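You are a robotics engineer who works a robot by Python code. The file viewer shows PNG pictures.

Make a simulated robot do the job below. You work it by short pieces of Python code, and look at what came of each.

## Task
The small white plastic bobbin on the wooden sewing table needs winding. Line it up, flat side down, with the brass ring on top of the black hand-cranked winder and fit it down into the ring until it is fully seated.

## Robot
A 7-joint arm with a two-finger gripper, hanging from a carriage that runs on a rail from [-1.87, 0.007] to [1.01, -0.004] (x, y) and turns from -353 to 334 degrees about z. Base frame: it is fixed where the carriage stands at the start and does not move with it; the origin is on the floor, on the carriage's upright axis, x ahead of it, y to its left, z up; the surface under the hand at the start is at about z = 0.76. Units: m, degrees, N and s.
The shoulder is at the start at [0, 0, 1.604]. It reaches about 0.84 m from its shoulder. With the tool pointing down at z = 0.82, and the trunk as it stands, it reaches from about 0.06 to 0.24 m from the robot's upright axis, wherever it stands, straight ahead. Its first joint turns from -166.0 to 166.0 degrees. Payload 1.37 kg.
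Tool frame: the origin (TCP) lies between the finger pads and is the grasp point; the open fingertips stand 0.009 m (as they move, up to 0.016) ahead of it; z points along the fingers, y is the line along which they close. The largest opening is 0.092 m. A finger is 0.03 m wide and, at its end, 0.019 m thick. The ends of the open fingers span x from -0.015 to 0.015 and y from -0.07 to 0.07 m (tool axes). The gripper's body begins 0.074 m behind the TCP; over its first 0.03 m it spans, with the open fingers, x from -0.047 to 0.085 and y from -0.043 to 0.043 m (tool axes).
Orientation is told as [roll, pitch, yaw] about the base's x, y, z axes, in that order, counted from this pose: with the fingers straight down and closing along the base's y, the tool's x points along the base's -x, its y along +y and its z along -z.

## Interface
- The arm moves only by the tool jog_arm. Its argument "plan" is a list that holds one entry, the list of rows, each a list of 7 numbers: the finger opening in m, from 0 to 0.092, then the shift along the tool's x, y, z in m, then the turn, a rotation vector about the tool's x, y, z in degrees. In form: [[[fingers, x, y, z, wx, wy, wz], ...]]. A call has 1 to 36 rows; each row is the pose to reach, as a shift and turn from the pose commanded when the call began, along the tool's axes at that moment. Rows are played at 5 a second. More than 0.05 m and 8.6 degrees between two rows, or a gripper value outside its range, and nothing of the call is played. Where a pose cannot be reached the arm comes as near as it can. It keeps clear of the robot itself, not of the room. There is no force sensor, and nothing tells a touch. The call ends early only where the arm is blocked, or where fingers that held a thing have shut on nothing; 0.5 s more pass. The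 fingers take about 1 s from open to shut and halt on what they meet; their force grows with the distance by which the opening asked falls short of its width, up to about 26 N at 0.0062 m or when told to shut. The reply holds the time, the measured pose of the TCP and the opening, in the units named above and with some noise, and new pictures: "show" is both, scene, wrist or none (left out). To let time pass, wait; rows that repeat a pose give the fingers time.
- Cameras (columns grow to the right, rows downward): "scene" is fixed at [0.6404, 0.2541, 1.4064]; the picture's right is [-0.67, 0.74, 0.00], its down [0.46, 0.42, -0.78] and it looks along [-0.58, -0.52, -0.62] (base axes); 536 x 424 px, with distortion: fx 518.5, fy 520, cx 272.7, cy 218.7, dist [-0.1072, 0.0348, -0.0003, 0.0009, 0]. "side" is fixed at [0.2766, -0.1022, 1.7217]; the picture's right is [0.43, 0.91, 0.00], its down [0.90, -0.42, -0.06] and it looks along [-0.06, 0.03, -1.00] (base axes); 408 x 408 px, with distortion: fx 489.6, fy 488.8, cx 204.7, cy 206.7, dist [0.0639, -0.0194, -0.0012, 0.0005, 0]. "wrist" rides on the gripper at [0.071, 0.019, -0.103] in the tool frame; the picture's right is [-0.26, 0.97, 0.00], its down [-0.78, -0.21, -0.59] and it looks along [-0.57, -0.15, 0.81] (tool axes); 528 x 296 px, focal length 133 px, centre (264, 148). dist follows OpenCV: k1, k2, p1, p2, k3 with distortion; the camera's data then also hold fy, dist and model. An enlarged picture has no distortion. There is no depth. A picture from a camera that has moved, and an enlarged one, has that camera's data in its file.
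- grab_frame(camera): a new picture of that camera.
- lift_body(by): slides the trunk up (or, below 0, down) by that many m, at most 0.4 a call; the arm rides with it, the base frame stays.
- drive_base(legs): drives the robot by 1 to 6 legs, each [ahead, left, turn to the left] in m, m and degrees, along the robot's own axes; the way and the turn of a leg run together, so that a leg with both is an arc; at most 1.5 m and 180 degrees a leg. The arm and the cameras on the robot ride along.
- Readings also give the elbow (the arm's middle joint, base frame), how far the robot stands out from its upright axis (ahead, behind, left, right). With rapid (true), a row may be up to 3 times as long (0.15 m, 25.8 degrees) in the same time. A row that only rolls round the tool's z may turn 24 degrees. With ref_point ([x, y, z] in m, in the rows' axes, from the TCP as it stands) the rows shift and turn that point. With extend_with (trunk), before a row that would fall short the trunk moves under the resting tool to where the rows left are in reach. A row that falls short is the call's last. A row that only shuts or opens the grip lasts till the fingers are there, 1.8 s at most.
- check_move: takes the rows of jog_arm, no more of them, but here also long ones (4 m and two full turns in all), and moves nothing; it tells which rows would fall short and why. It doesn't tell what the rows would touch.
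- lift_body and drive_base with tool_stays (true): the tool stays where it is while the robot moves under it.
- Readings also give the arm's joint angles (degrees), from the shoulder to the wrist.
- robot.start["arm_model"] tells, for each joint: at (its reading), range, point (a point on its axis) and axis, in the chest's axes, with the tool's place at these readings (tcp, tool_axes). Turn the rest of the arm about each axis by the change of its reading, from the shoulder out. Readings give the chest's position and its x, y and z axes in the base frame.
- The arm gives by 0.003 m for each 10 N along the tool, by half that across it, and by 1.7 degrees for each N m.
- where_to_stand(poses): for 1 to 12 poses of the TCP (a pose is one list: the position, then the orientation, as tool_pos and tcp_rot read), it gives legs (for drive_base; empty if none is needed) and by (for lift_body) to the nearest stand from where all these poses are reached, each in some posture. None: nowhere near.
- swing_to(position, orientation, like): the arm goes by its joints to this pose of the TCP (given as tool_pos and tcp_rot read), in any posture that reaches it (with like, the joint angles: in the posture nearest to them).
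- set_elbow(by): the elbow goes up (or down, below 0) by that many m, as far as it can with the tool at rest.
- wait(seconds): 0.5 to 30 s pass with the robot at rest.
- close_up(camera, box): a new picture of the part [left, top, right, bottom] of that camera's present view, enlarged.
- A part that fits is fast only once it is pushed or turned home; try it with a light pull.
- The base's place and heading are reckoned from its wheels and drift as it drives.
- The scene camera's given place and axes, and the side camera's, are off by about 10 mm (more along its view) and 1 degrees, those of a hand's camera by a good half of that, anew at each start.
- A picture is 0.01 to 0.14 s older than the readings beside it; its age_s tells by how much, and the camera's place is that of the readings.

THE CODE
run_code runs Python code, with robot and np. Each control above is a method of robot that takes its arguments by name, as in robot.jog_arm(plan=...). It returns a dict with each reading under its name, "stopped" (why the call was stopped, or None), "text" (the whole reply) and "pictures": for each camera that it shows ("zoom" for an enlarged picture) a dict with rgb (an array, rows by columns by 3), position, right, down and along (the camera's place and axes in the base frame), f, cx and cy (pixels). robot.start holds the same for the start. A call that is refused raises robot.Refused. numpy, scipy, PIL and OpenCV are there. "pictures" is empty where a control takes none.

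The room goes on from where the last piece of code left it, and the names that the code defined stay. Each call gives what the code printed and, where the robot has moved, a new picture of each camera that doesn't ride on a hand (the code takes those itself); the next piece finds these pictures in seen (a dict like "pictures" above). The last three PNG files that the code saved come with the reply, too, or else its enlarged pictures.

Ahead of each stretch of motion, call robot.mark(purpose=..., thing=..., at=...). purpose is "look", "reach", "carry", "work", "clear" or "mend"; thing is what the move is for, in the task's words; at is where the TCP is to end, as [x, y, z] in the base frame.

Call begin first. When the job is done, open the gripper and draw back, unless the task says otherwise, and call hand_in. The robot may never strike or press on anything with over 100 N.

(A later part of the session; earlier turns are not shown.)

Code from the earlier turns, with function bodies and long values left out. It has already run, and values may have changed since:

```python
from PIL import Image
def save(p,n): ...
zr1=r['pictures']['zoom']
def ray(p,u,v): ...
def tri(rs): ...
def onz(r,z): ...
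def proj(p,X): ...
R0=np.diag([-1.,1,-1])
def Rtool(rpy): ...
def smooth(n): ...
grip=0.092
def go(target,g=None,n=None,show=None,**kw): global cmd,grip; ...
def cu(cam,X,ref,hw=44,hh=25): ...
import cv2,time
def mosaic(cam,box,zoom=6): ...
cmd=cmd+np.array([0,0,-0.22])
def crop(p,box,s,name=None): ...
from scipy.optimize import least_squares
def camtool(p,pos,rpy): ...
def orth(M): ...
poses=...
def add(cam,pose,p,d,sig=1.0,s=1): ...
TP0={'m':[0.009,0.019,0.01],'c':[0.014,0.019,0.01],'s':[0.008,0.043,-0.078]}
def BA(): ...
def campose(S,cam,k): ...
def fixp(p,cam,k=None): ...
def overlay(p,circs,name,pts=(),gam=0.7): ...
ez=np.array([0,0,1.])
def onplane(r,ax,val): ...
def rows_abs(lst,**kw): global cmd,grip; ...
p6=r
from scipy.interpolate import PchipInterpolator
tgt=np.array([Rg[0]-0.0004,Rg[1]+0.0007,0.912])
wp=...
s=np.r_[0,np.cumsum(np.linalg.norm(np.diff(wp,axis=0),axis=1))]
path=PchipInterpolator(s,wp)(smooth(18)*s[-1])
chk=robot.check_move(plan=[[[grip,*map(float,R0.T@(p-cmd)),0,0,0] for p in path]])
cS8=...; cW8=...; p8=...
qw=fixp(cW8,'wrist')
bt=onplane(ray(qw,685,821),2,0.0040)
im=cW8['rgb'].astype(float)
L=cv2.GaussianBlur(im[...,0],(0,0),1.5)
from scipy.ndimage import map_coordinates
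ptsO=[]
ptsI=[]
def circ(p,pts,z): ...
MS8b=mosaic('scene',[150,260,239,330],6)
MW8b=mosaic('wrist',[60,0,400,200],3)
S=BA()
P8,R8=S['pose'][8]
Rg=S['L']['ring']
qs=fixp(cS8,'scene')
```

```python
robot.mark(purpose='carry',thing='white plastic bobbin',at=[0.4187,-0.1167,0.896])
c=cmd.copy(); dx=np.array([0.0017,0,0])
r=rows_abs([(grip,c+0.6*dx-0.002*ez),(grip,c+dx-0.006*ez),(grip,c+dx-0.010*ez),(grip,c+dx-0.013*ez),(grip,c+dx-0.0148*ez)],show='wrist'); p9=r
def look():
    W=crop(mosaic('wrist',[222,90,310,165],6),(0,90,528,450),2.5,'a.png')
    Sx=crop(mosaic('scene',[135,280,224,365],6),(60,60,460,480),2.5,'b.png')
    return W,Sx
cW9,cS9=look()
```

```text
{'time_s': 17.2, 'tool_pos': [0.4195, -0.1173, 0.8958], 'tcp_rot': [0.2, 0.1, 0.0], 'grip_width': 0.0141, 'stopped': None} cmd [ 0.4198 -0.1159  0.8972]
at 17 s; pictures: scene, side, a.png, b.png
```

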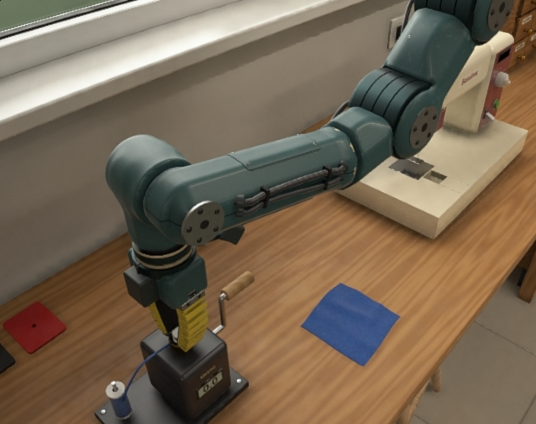

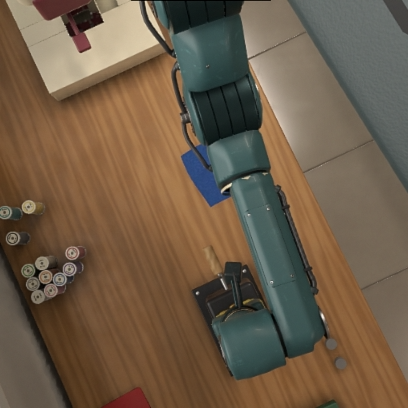

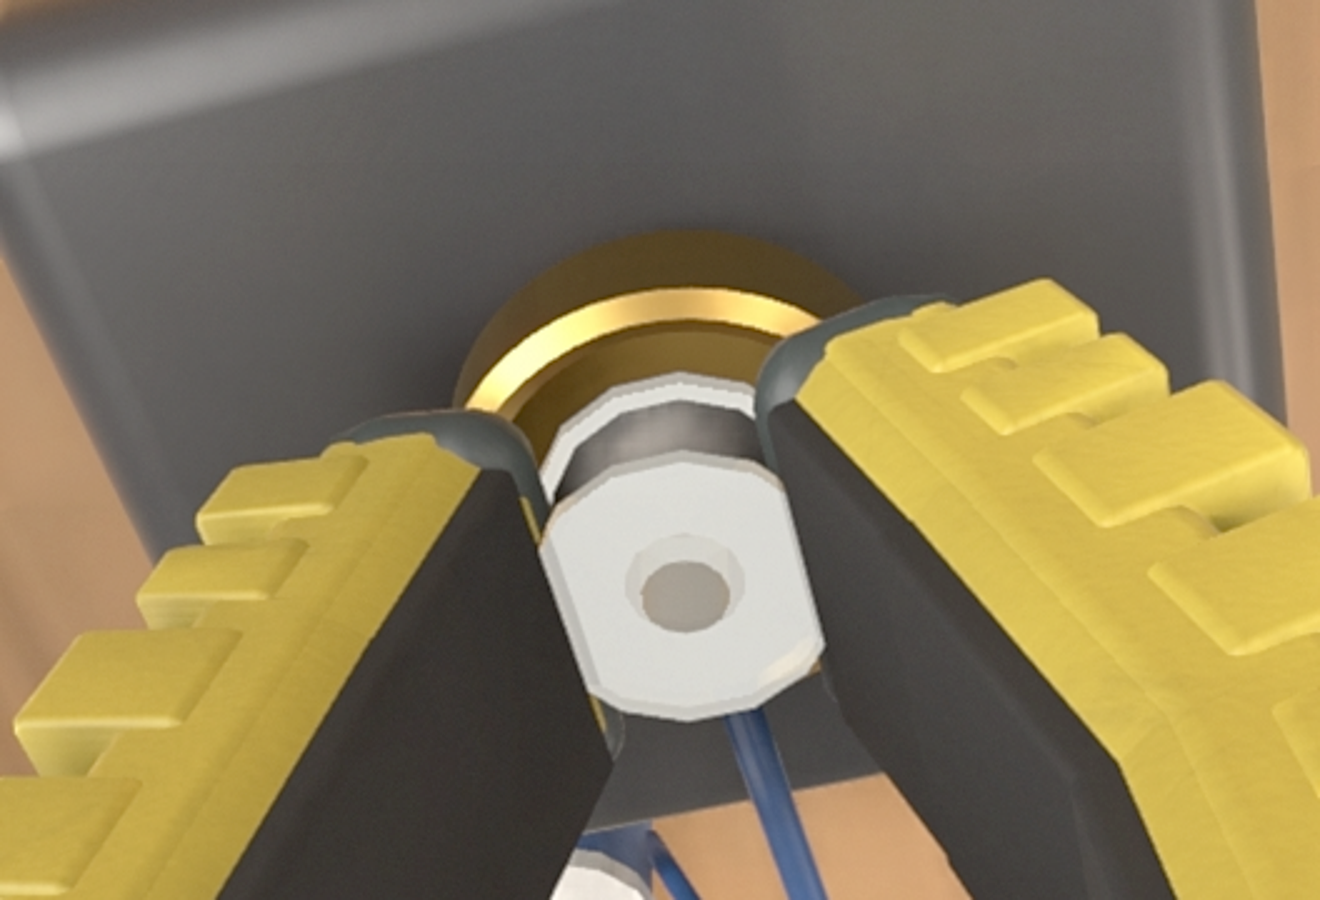

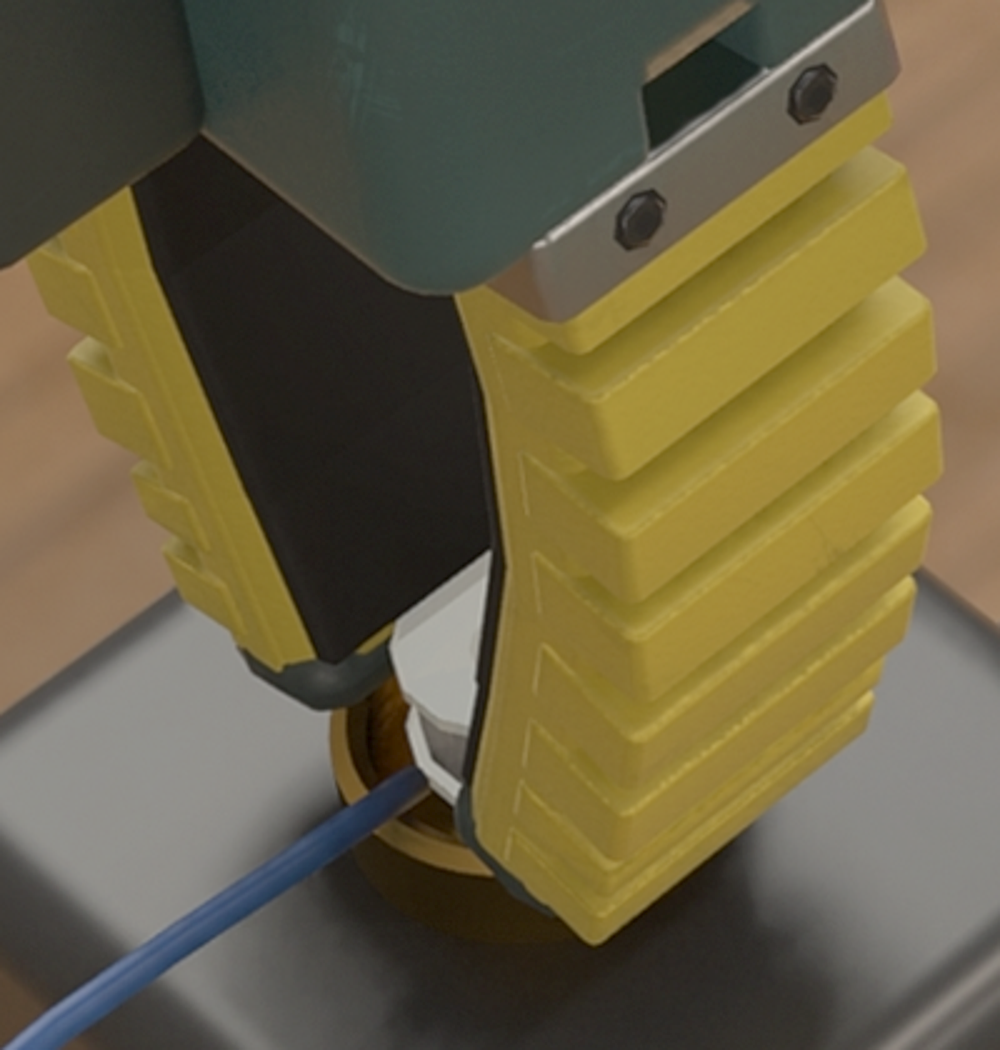

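```python
def ringpts(cW,c,angs,t0=150,t1=300):
    L=cv2.GaussianBlur(cW['rgb'][...,0].astype(float),(0,0),1.5); P=[]
    for a in np.radians(angs):
        t=np.arange(t0,t1,0.5); u=c[0]+t*np.cos(a); v=c[1]+t*np.sin(a); g=np.gradient(map_coordinates(L,[v,u],order=1)); i=np.argmin(g); P.append((u[i],v[i]))
    return P
def handpose(cW,pts,cS,screws,rot):
    R=Rtool(rot); qw=fixp(cW,'wrist'); qs=fixp(cS,'scene'); s=S['T']['s']
    def res(P):
        o=[]
        for uv in pts:
            a,d=ray(qw,*uv); X=onz((P+R@a,R@d),Rg[2]); o.append((np.linalg.norm(X-Rg)-0.017)/0.0002)
        for sg,uv in zip((-1,1),screws): o+=list((proj(qs,P+R@(s*[sg,1,1]))-uv)/2)
        return o
    so=least_squares(res,cmd,x_scale=1e-3,loss='soft_l1'); return so.x,np.abs(so.fun).max()
print(handpose(cW8,ptsO,MS8b,[(228,205),(298,156)],[0.2,0.15,0]))
P9,e=handpose(cW9,ringpts(cW9,(683,500),np.arange(212,305,5),195,260),cS9,[(640,219),(812,94)],[0.2,0.15,0]); print(P9,e,cmd,'ring',Rg)
```

```text
(array([ 0.4164, -0.1165,  0.9108]), np.float64(0.9054716873988582))
[ 0.4189 -0.1171  0.8961] 0.9165025670869227 [ 0.4198 -0.1159  0.8972] ring [ 0.4187 -0.1167  0.8824]
at 17 s; pictures: none, as the robot has not moved
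```

```python
robot.mark(purpose='work',thing='white plastic bobbin',at=[0.4187,-0.1167,0.893])
c=cmd.copy(); dx=np.array([-0.0002,0.0003,0])
r=rows_abs([(grip,c+dx-0.0014*ez),(grip,c+dx-0.0028*ez)],show='wrist'); p10=r
cW10,cS10=look()
def findscrews(cS):
    out=[]
    for u,v in [(640,219),(812,94)]:
        T=cS9['rgb'][v-40:v+41,u-40:u+41]; x0,y0=max(0,u-110),max(0,v-110)
        m=cv2.matchTemplate(cS['rgb'][y0:v+110,x0:u+110],T,cv2.TM_CCOEFF_NORMED); _,mx,_,l=cv2.minMaxLoc(m); out.append((l[0]+x0+40,l[1]+y0+40))
    return out
P10,e=handpose(cW10,ringpts(cW10,(683,520),np.arange(215,302,5),195,260),cS10,findscrews(cS10),r['tcp_rot']); print(P10,e,cmd)
```

```text
{'time_s': 17.9, 'tool_pos': [0.4198, -0.1167, 0.8941], 'tcp_rot': [0.1, 0.1, 0.0], 'grip_width': 0.0145, 'stopped': None} cmd [ 0.4196 -0.1156  0.8944]
[ 0.419  -0.1164  0.8945] 1.4922696045681505 [ 0.4196 -0.1156  0.8944]
at 18 s; pictures: scene, side, a.png, b.png
```

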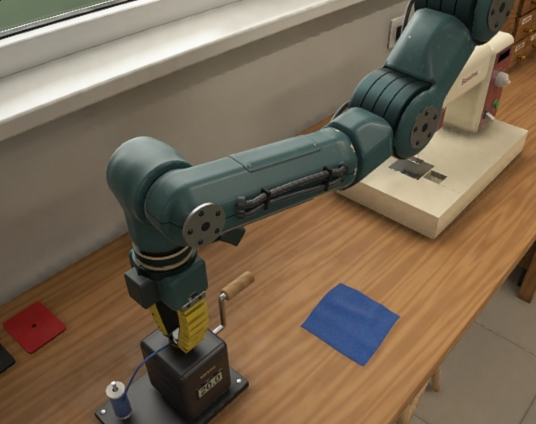

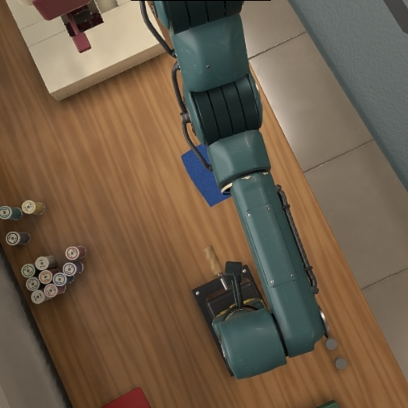

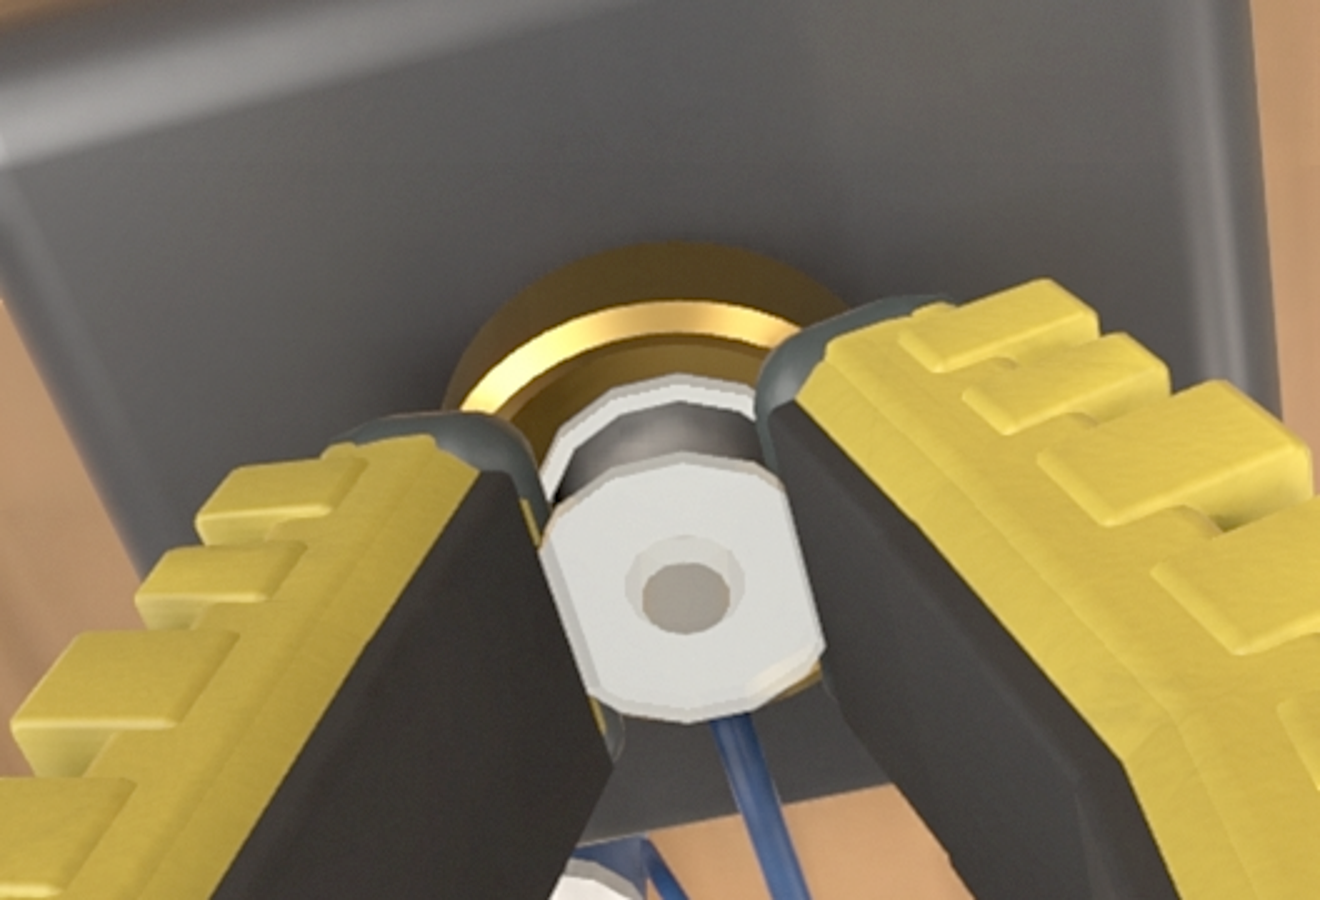

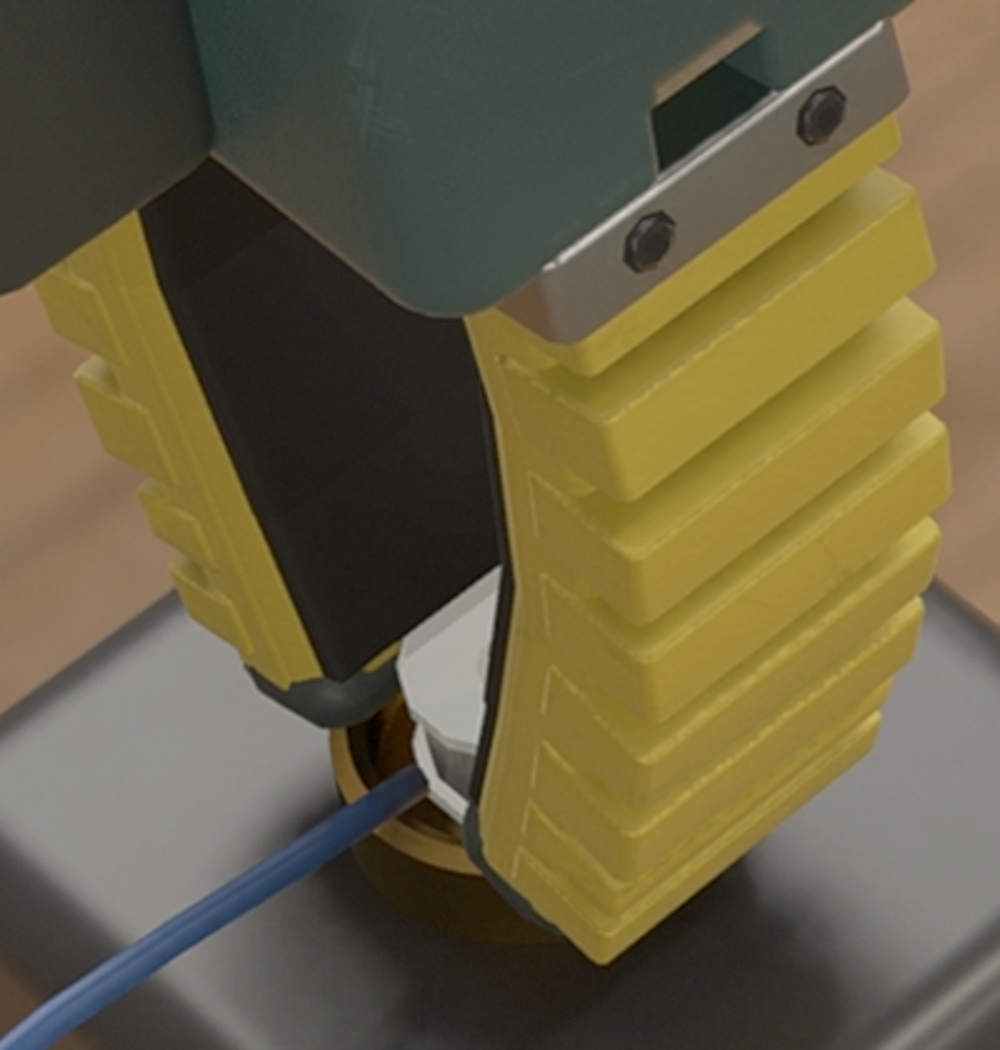

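```python
MSd=mosaic('scene',[130,260,270,424],6); save(MSd,'a.png')
d=np.clip(128+2*(cW10['rgb'].astype(float)-cW9['rgb']),0,255).astype(np.uint8); Image.fromarray(d).save('b.png')
q=crop(fixp(zr1,'scene'),(170,100,390,300),5)
overlay(q,[(Rg,0.017,'red'),(Rg,0.0139,'blue'),(Rg-0.003*ez,0.0139,'cyan'),(Rg-0.0055*ez,0.0139,'green'),(Rg-0.0085*ez,0.017,'red')],'c.png',gam=1)
```

```text
at 18 s; pictures: a.png, b.png, c.png
```

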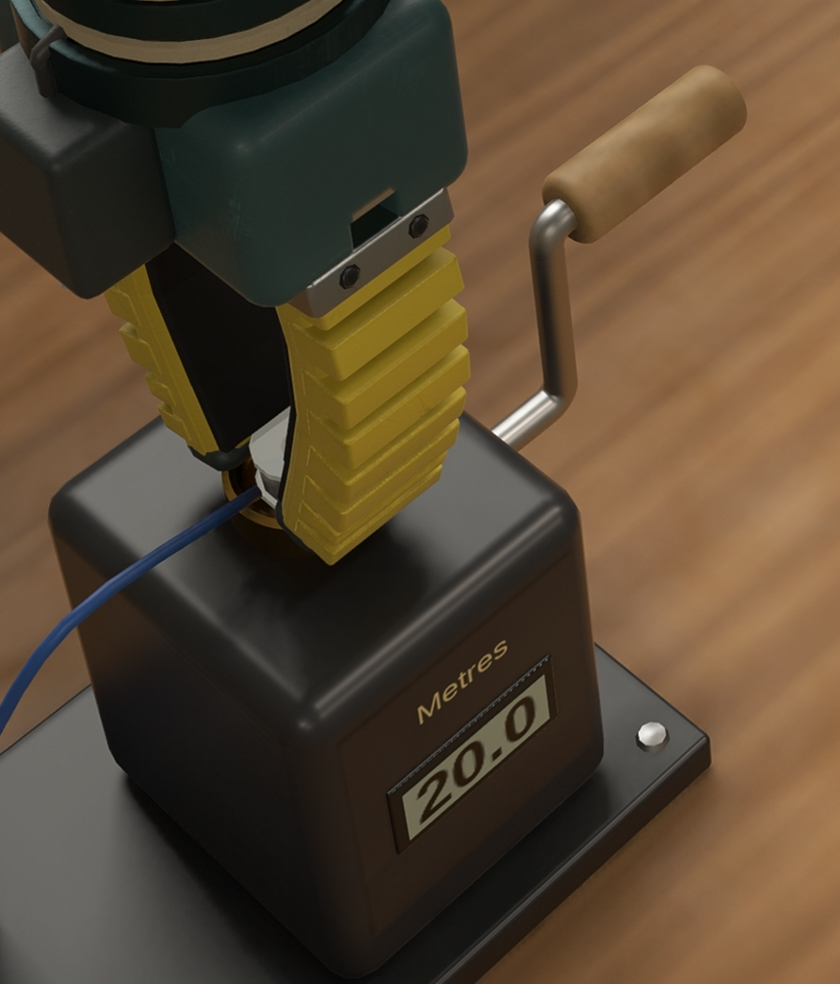

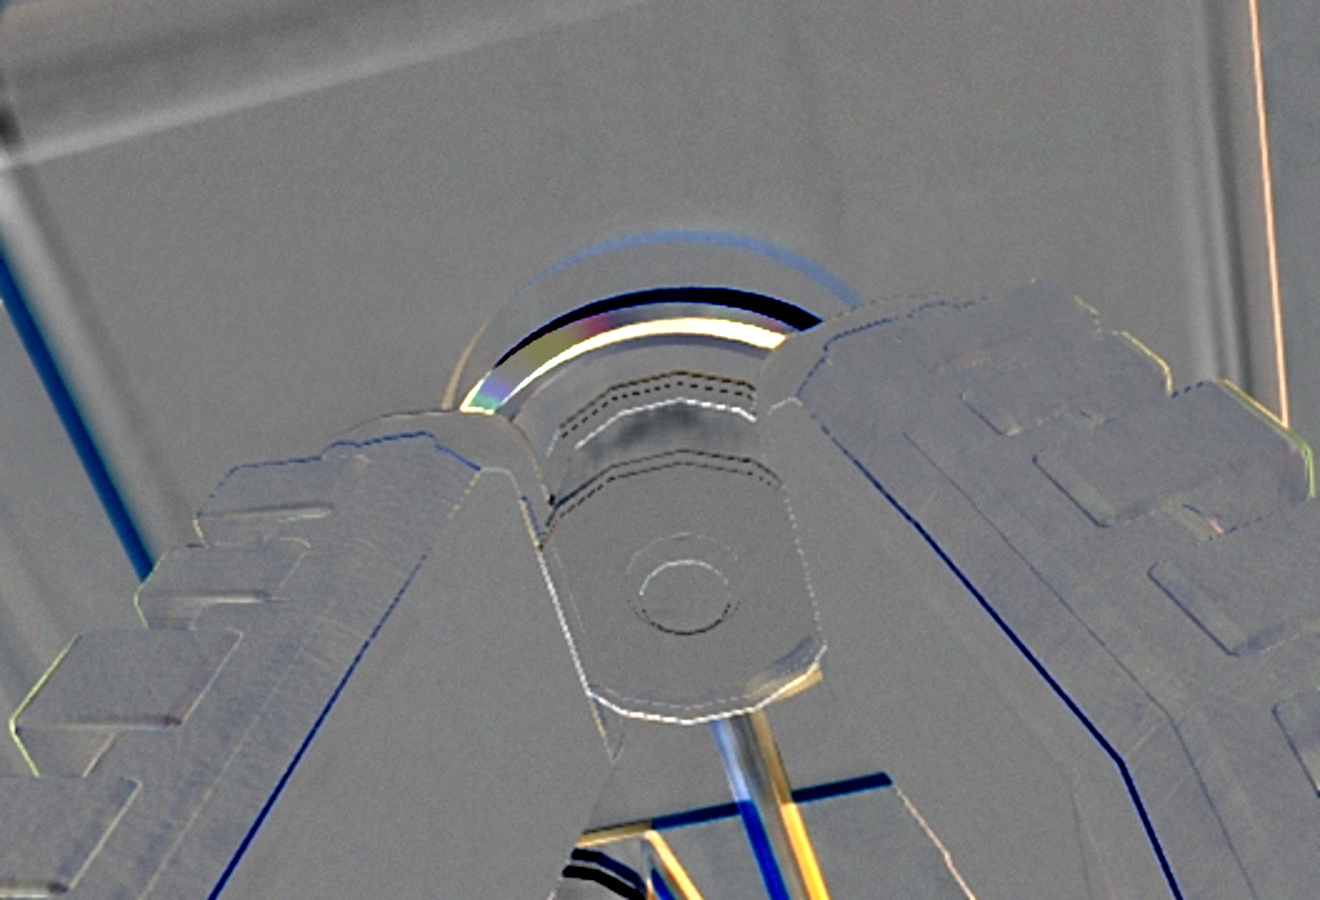

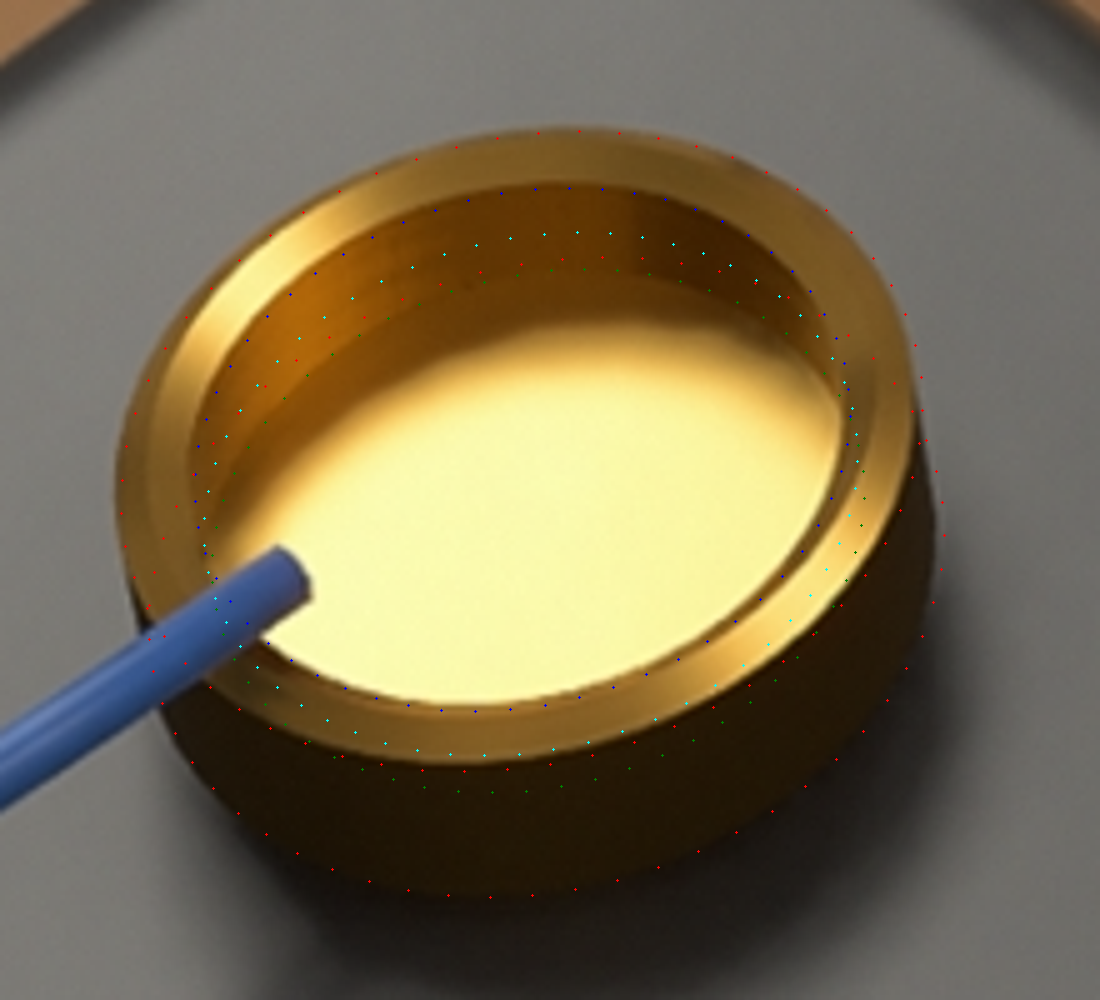

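```python
robot.mark(purpose='work',thing='white plastic bobbin',at=[0.4187,-0.1167,0.895])
c=cmd.copy()
r=rows_abs([(0.012,c+0.0011*ez),(0.019,c+0.0011*ez)],show='wrist'); p11=r
cW11,cS11=look()
P11,e=handpose(cW11,ringpts(cW11,(683,520),np.arange(215,302,5),195,260),cS11,findscrews(cS11),r['tcp_rot']); print(P11,e,cmd)
```

```text
{'time_s': 18.9, 'tool_pos': [0.4197, -0.1168, 0.894], 'tcp_rot': [0.1, 0.1, 0.0], 'grip_width': 0.0203, 'stopped': None} cmd [ 0.4196 -0.1156  0.8955]
[ 0.4188 -0.1165  0.8945] 1.917115334682535 [ 0.4196 -0.1156  0.8955]
at 19 s; pictures: scene, side, a.png, b.png
```

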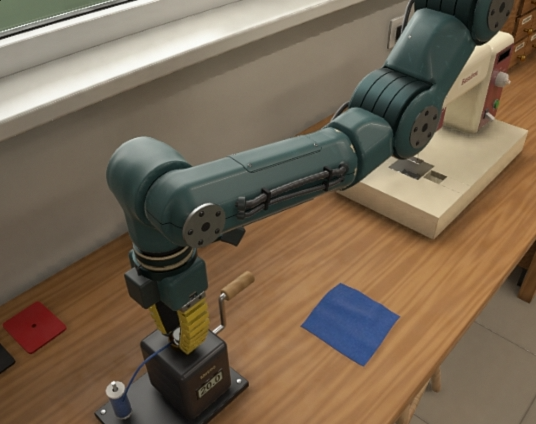

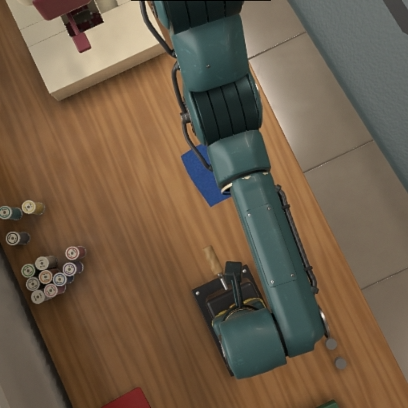

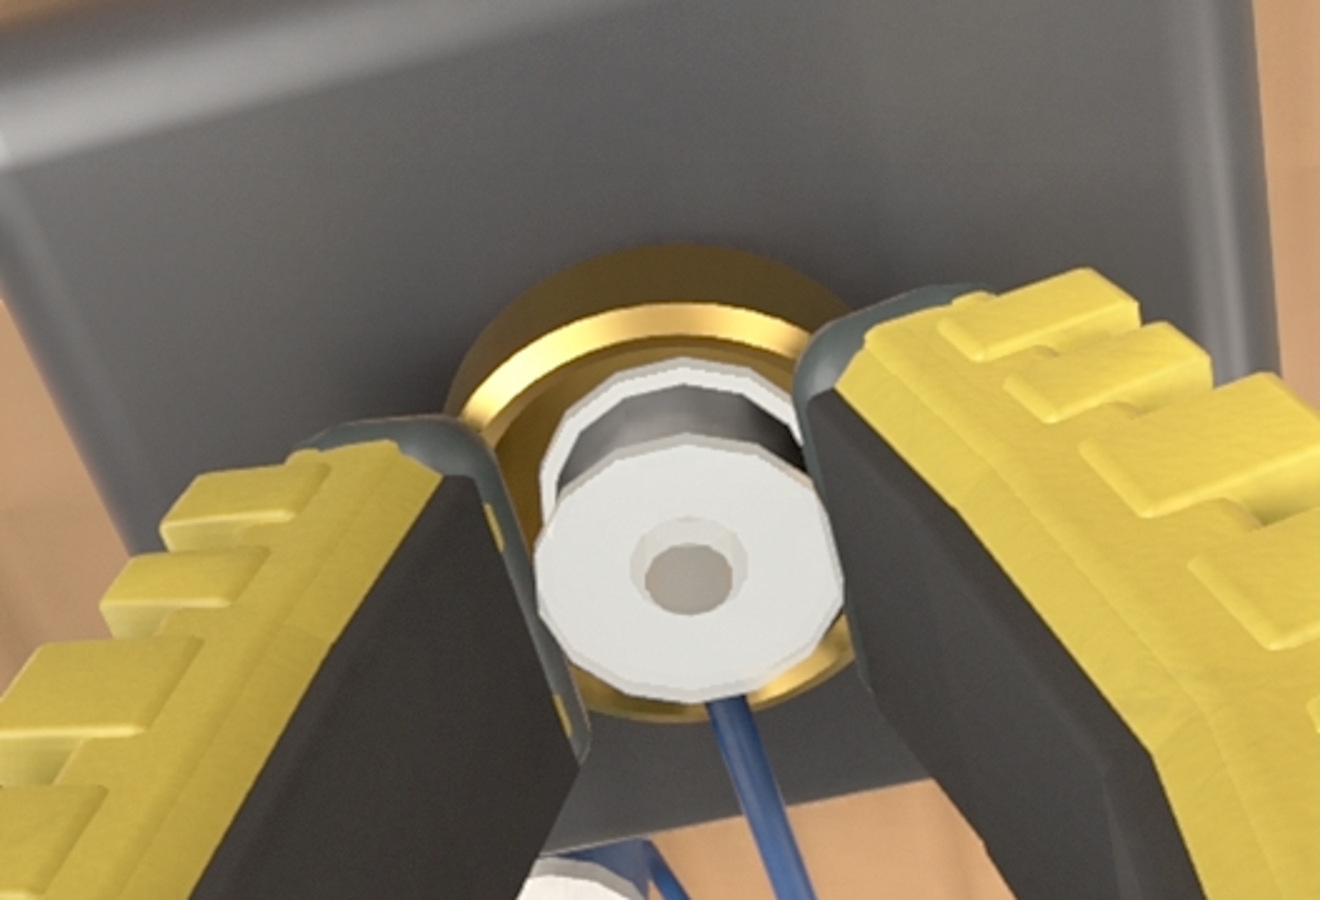

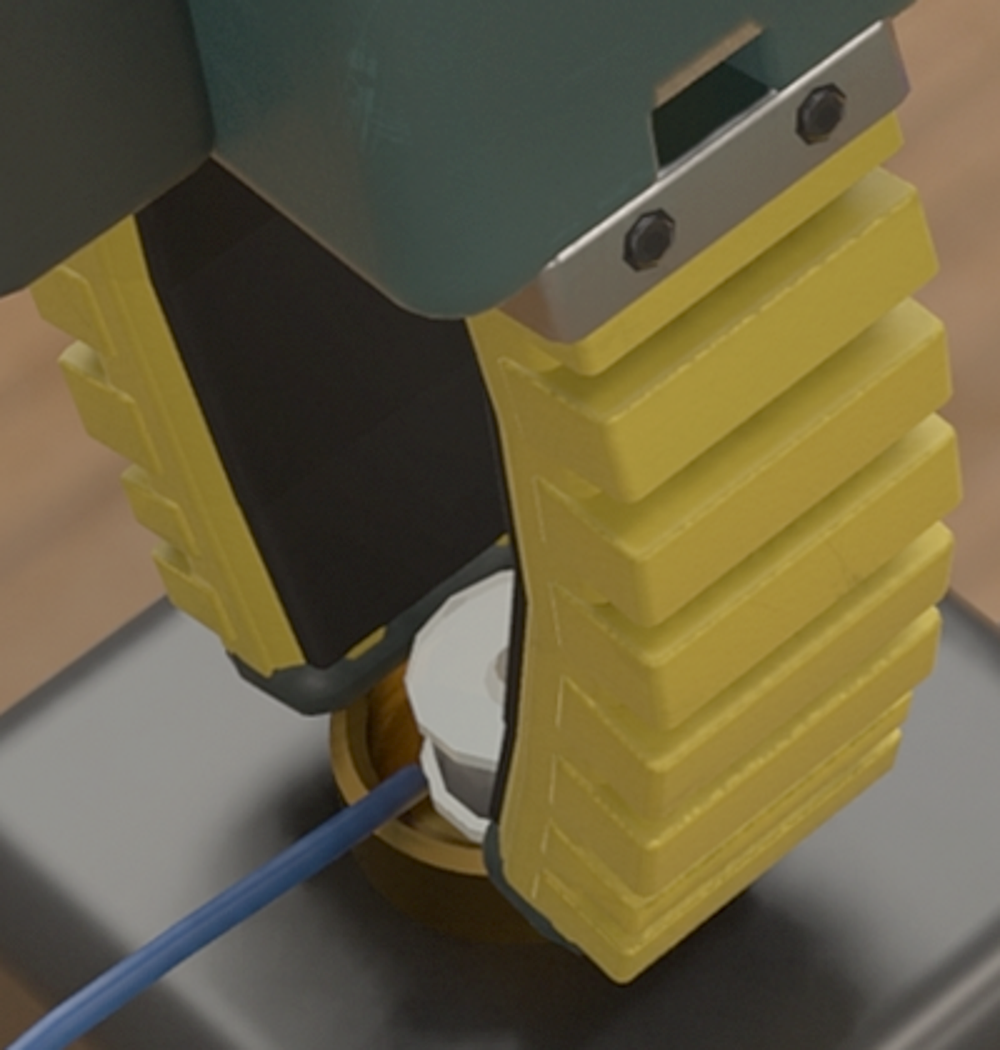

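```python
def wristbase(cW,P,rot):
    R=Rtool(rot); q=fixp(cW,'wrist'); q=dict(q); q.update(position=P+R@q['position'],right=R@q['right'],down=R@q['down'],along=R@q['along']); return q
def bobpose(cW,P,rot,cuv,cS,edge):
    qw=wristbase(cW,P,rot); qs=fixp(cS,'scene')
    def res(X): return np.r_[(proj(qw,X)-cuv)/1.0,[(np.linalg.norm(onz(ray(qs,*uv),X[2])-X)-0.0102)/0.0002 for uv in edge]]
    s=least_squares(res,Rg+0.006*ez,x_scale=1e-3); return s.x,s.fun.round(1)
print('held ',bobpose(cW10,P10,p10['tcp_rot'],(686,598),cS10,[(401,640),(398,666),(402,692),(414,717),(440,737),(470,745)]))
B11,f=bobpose(cW11,P11,p11['tcp_rot'],(689,579),cS11,[(505,571),(470,584),(440,607),(417,636),(406,670),(408,703),(422,729),(446,750),(478,759)]); print('loose',B11,f,'ring',Rg,'floor',Rg[2]-0.0055,'bottom',B11[2]-0.011)
overlay(fixp(cS11,'scene'),[(B11,0.01025,'red'),(B11-0.011*ez,0.01025,'blue')],'a.png')
overlay(wristbase(cW11,P11,p11['tcp_rot']),[(B11,0.01025,'red'),(B11-0.011*ez,0.01025,'blue'),(Rg,0.017,'cyan')],'b.png',gam=1)
```

```text
held  (array([ 0.4191, -0.1164,  0.8907]), array([-0.9,  1. ,  2. ,  0.9,  0.6,  1. ,  0.2, -1.9]))
loose [ 0.4187 -0.1163  0.889 ] [-1.9  2.1  1.3  2.   1.4  1.3  1.   1.2  1.2  1.4 -0.4] ring [ 0.4187 -0.1167  0.8824] floor 0.8769284278108652 bottom 0.8780098658938429
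at 19 s; pictures: a.png, b.png
```

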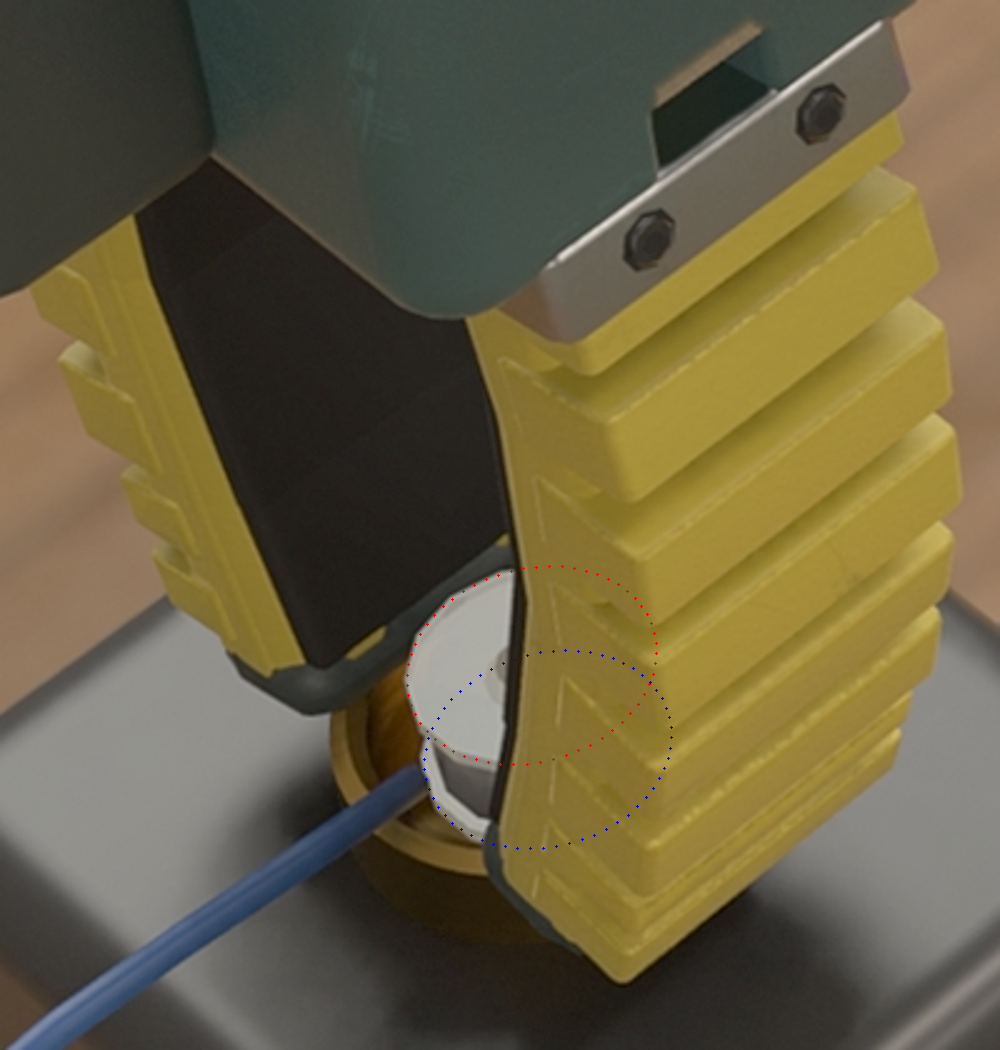

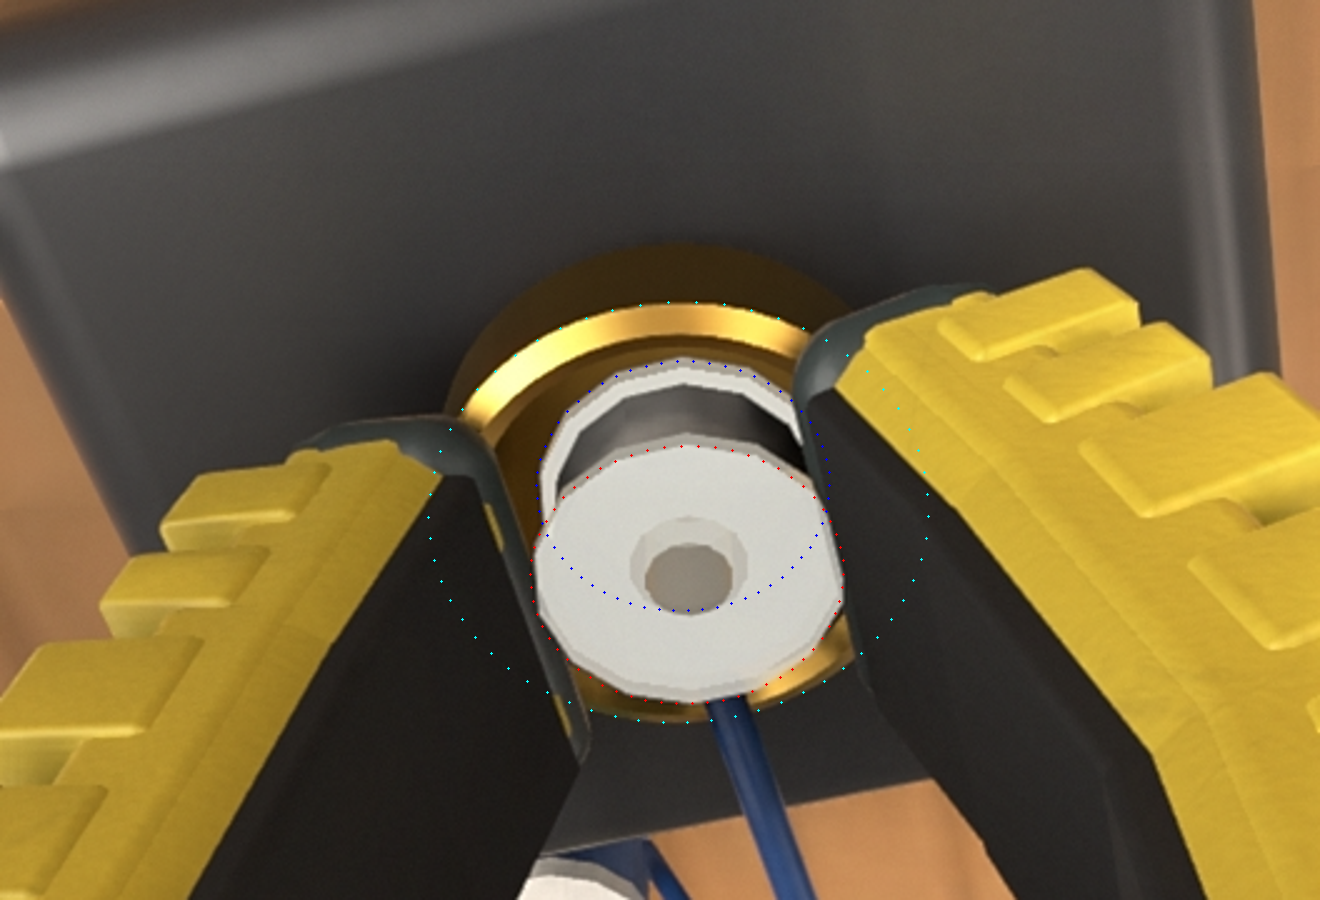

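```python
robot.mark(purpose='work',thing='white plastic bobbin',at=[0.4187,-0.1166,0.898])
c=cmd.copy()
r=rows_abs([(0.019,c+0.005*ez),(0.019,c+0.010*ez),(0.0,c+0.012*ez),(0.0,c+0.011*ez),(0.0,c+0.008*ez),(0.0,c+0.0055*ez),(0.0,c+0.0035*ez),(0.0,c+0.0015*ez)],show='wrist'); p12=r
cW12,cS12=look()
P12,e=handpose(cW12,ringpts(cW12,(683,480),np.arange(225,292,5),195,260),cS12,findscrews(cS12),r['tcp_rot']); print(P12,e,cmd)
```

```text
{'time_s': 20.7, 'tool_pos': [0.4197, -0.1162, 0.8995], 'tcp_rot': [0.1, 0.0, 0.0], 'grip_width': 0.0, 'stopped': None} cmd [ 0.4196 -0.1156  0.897 ]
[ 0.4197 -0.1165  0.8985] 0.4502382284071018 [ 0.4196 -0.1156  0.897 ]
at 21 s; pictures: scene, side, a.png, b.png
```

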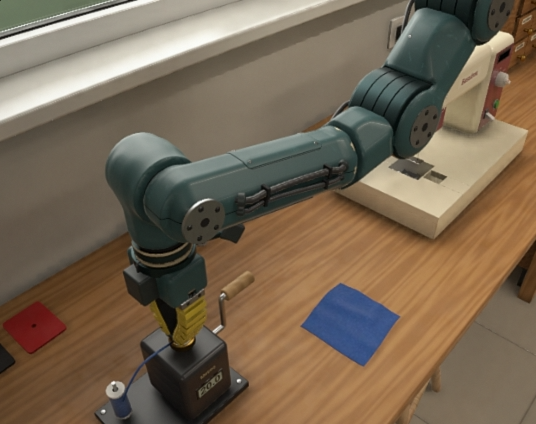

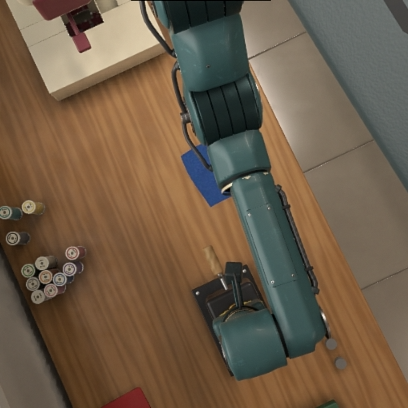

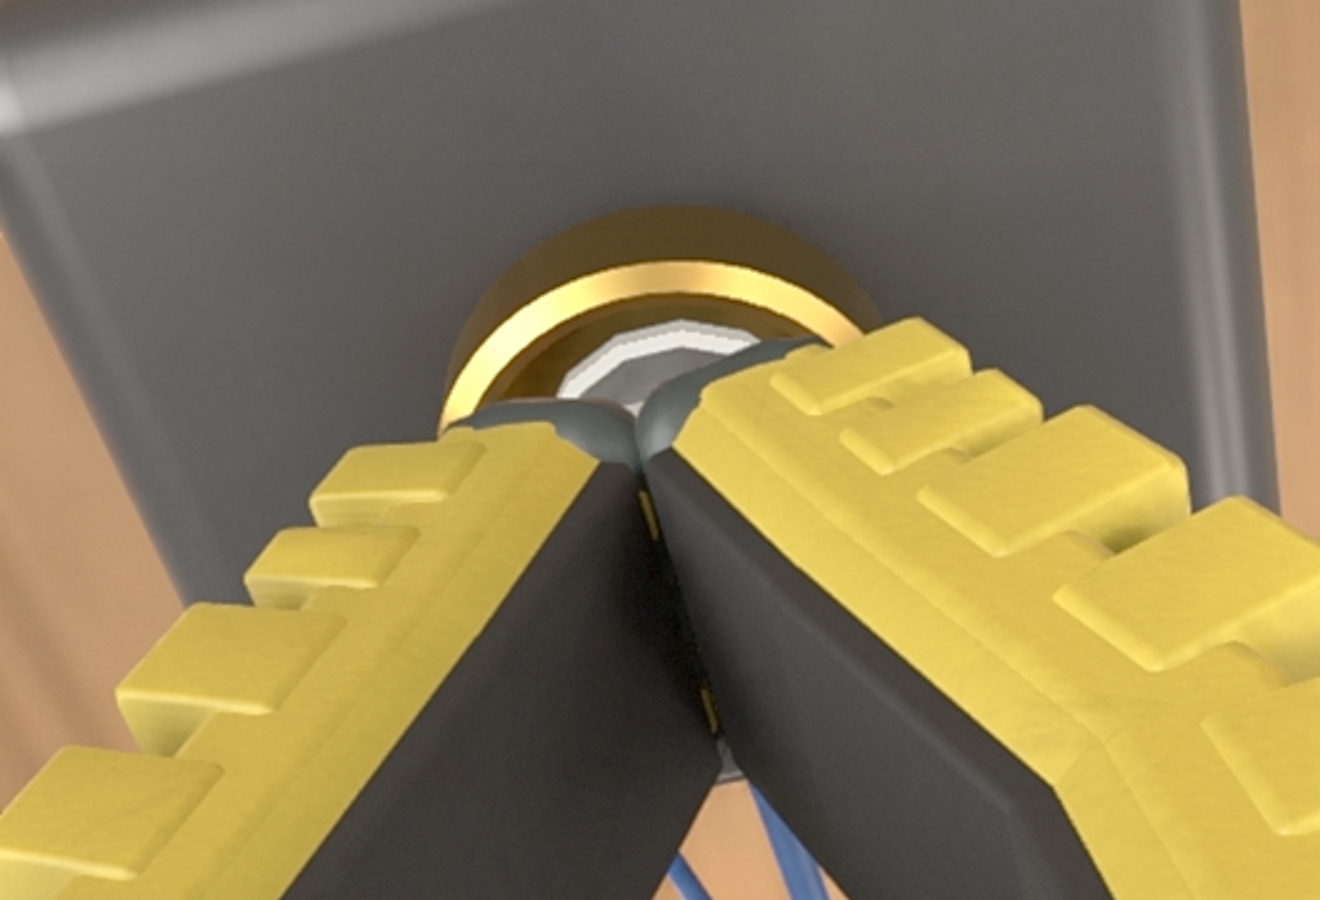

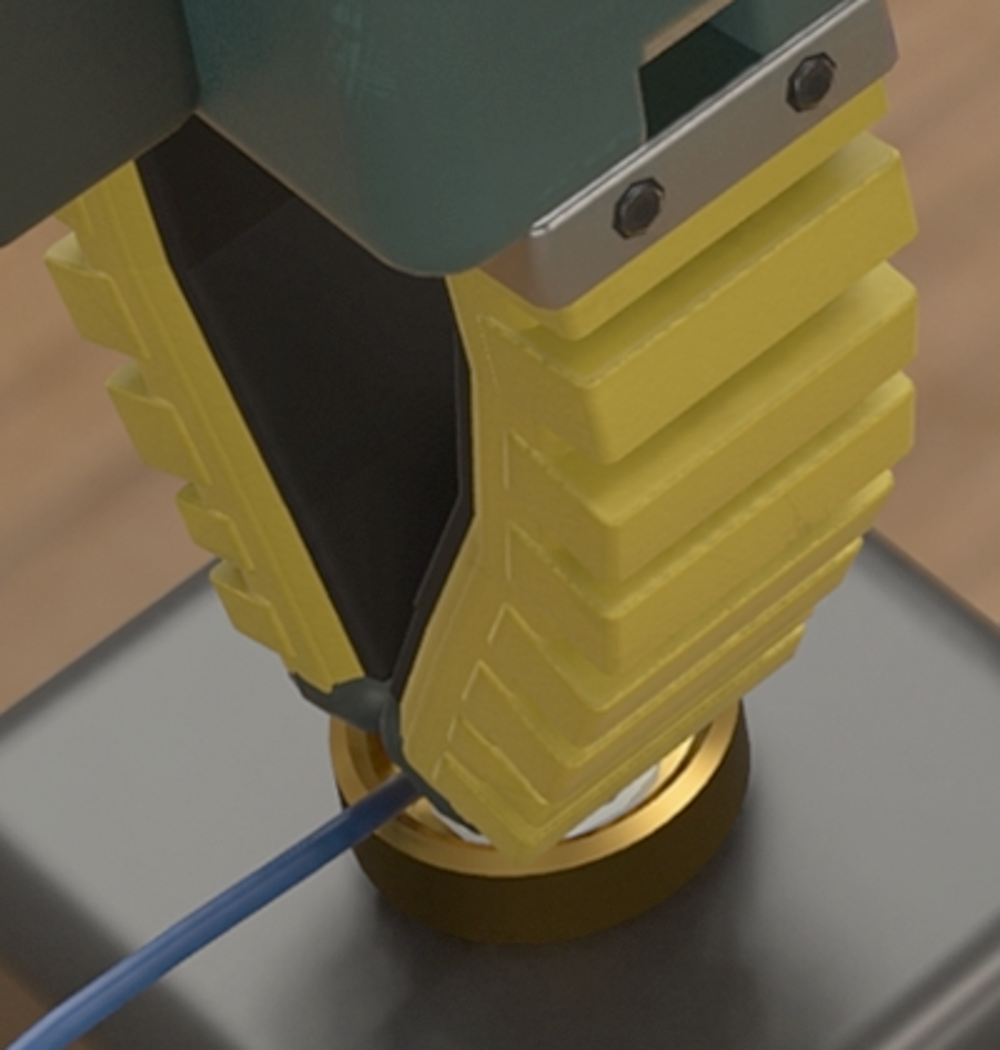

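```python
overlay(crop(fixp(cS12,'scene'),(300,620,780,960),2.5),[(B11-0.011*ez,0.01025,'blue'),(Rg,0.017,'cyan')],'a.png',gam=1)
overlay(crop(wristbase(cW12,P12,p12['tcp_rot']),(420,190,900,480),2.5),[(B11,0.01025,'red'),(B11-0.011*ez,0.01025,'blue'),(Rg,0.017,'cyan')],'b.png',gam=1)
```

```text
at 21 s; pictures: a.png, b.png
```

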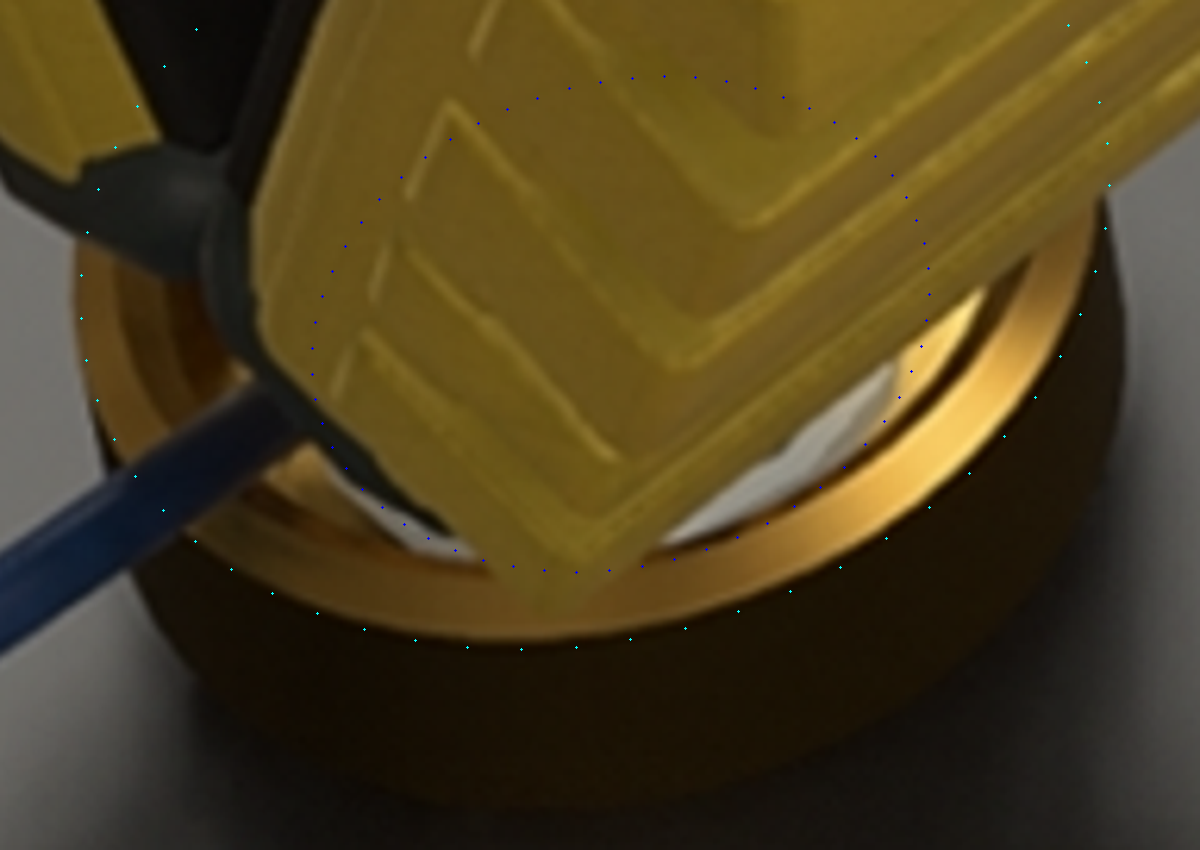

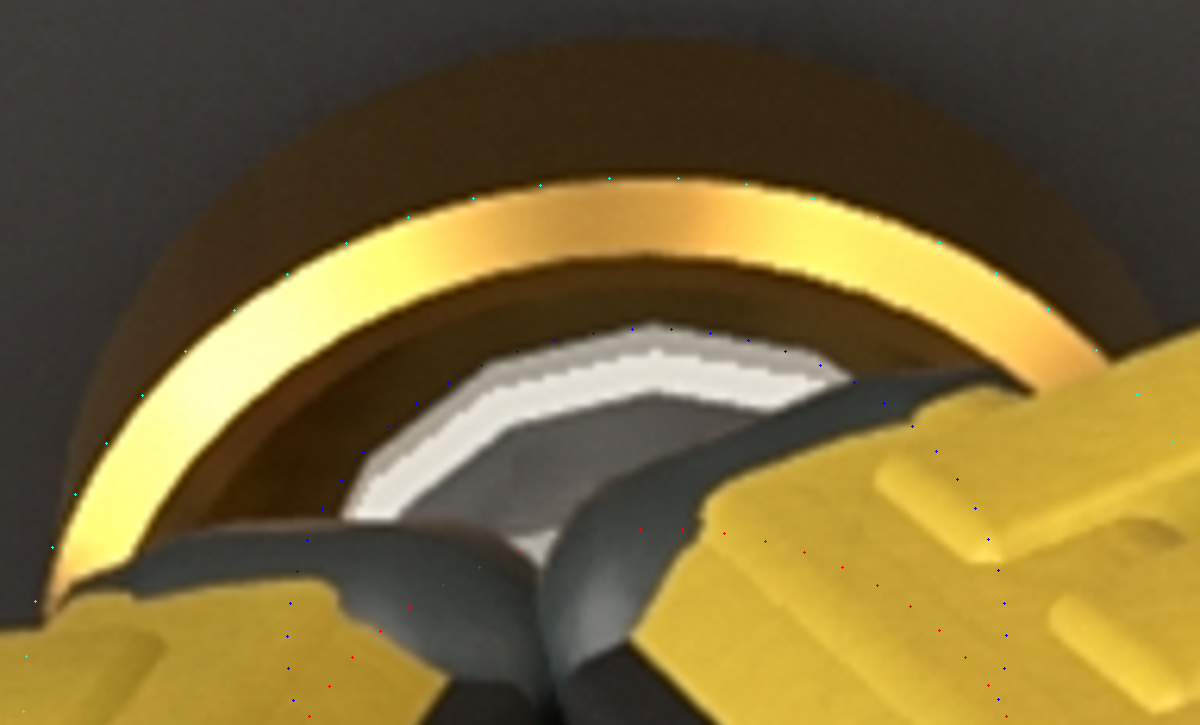

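```python
robot.mark(purpose='clear',thing='white plastic bobbin',at=[0.419,-0.1166,0.912])
c=cmd.copy()
r=rows_abs([(0.0,c+0.003*ez),(0.0,c+0.007*ez),(0.0,c+0.010*ez),(0.03,c+0.013*ez),(0.05,c+0.015*ez)],show='wrist'); p13=r
cW13,cS13=look()
P13,e=handpose(cW13,ringpts(cW13,(683,420),np.arange(200,330,5),170,270),cS13,findscrews(cS13),r['tcp_rot']); print(P13,e,cmd,findscrews(cS13))
```

```text
{'time_s': 22.0, 'tool_pos': [0.4203, -0.1154, 0.9113], 'tcp_rot': [0.1, -0.2, 0.0], 'grip_width': 0.0508, 'stopped': None} cmd [ 0.4196 -0.1156  0.912 ]
[ 0.4213 -0.1166  0.9056] 40.093599674384336 [ 0.4196 -0.1156  0.912 ] [(691, 150), (804, 68)]
at 22 s; pictures: scene, side, a.png, b.png
```

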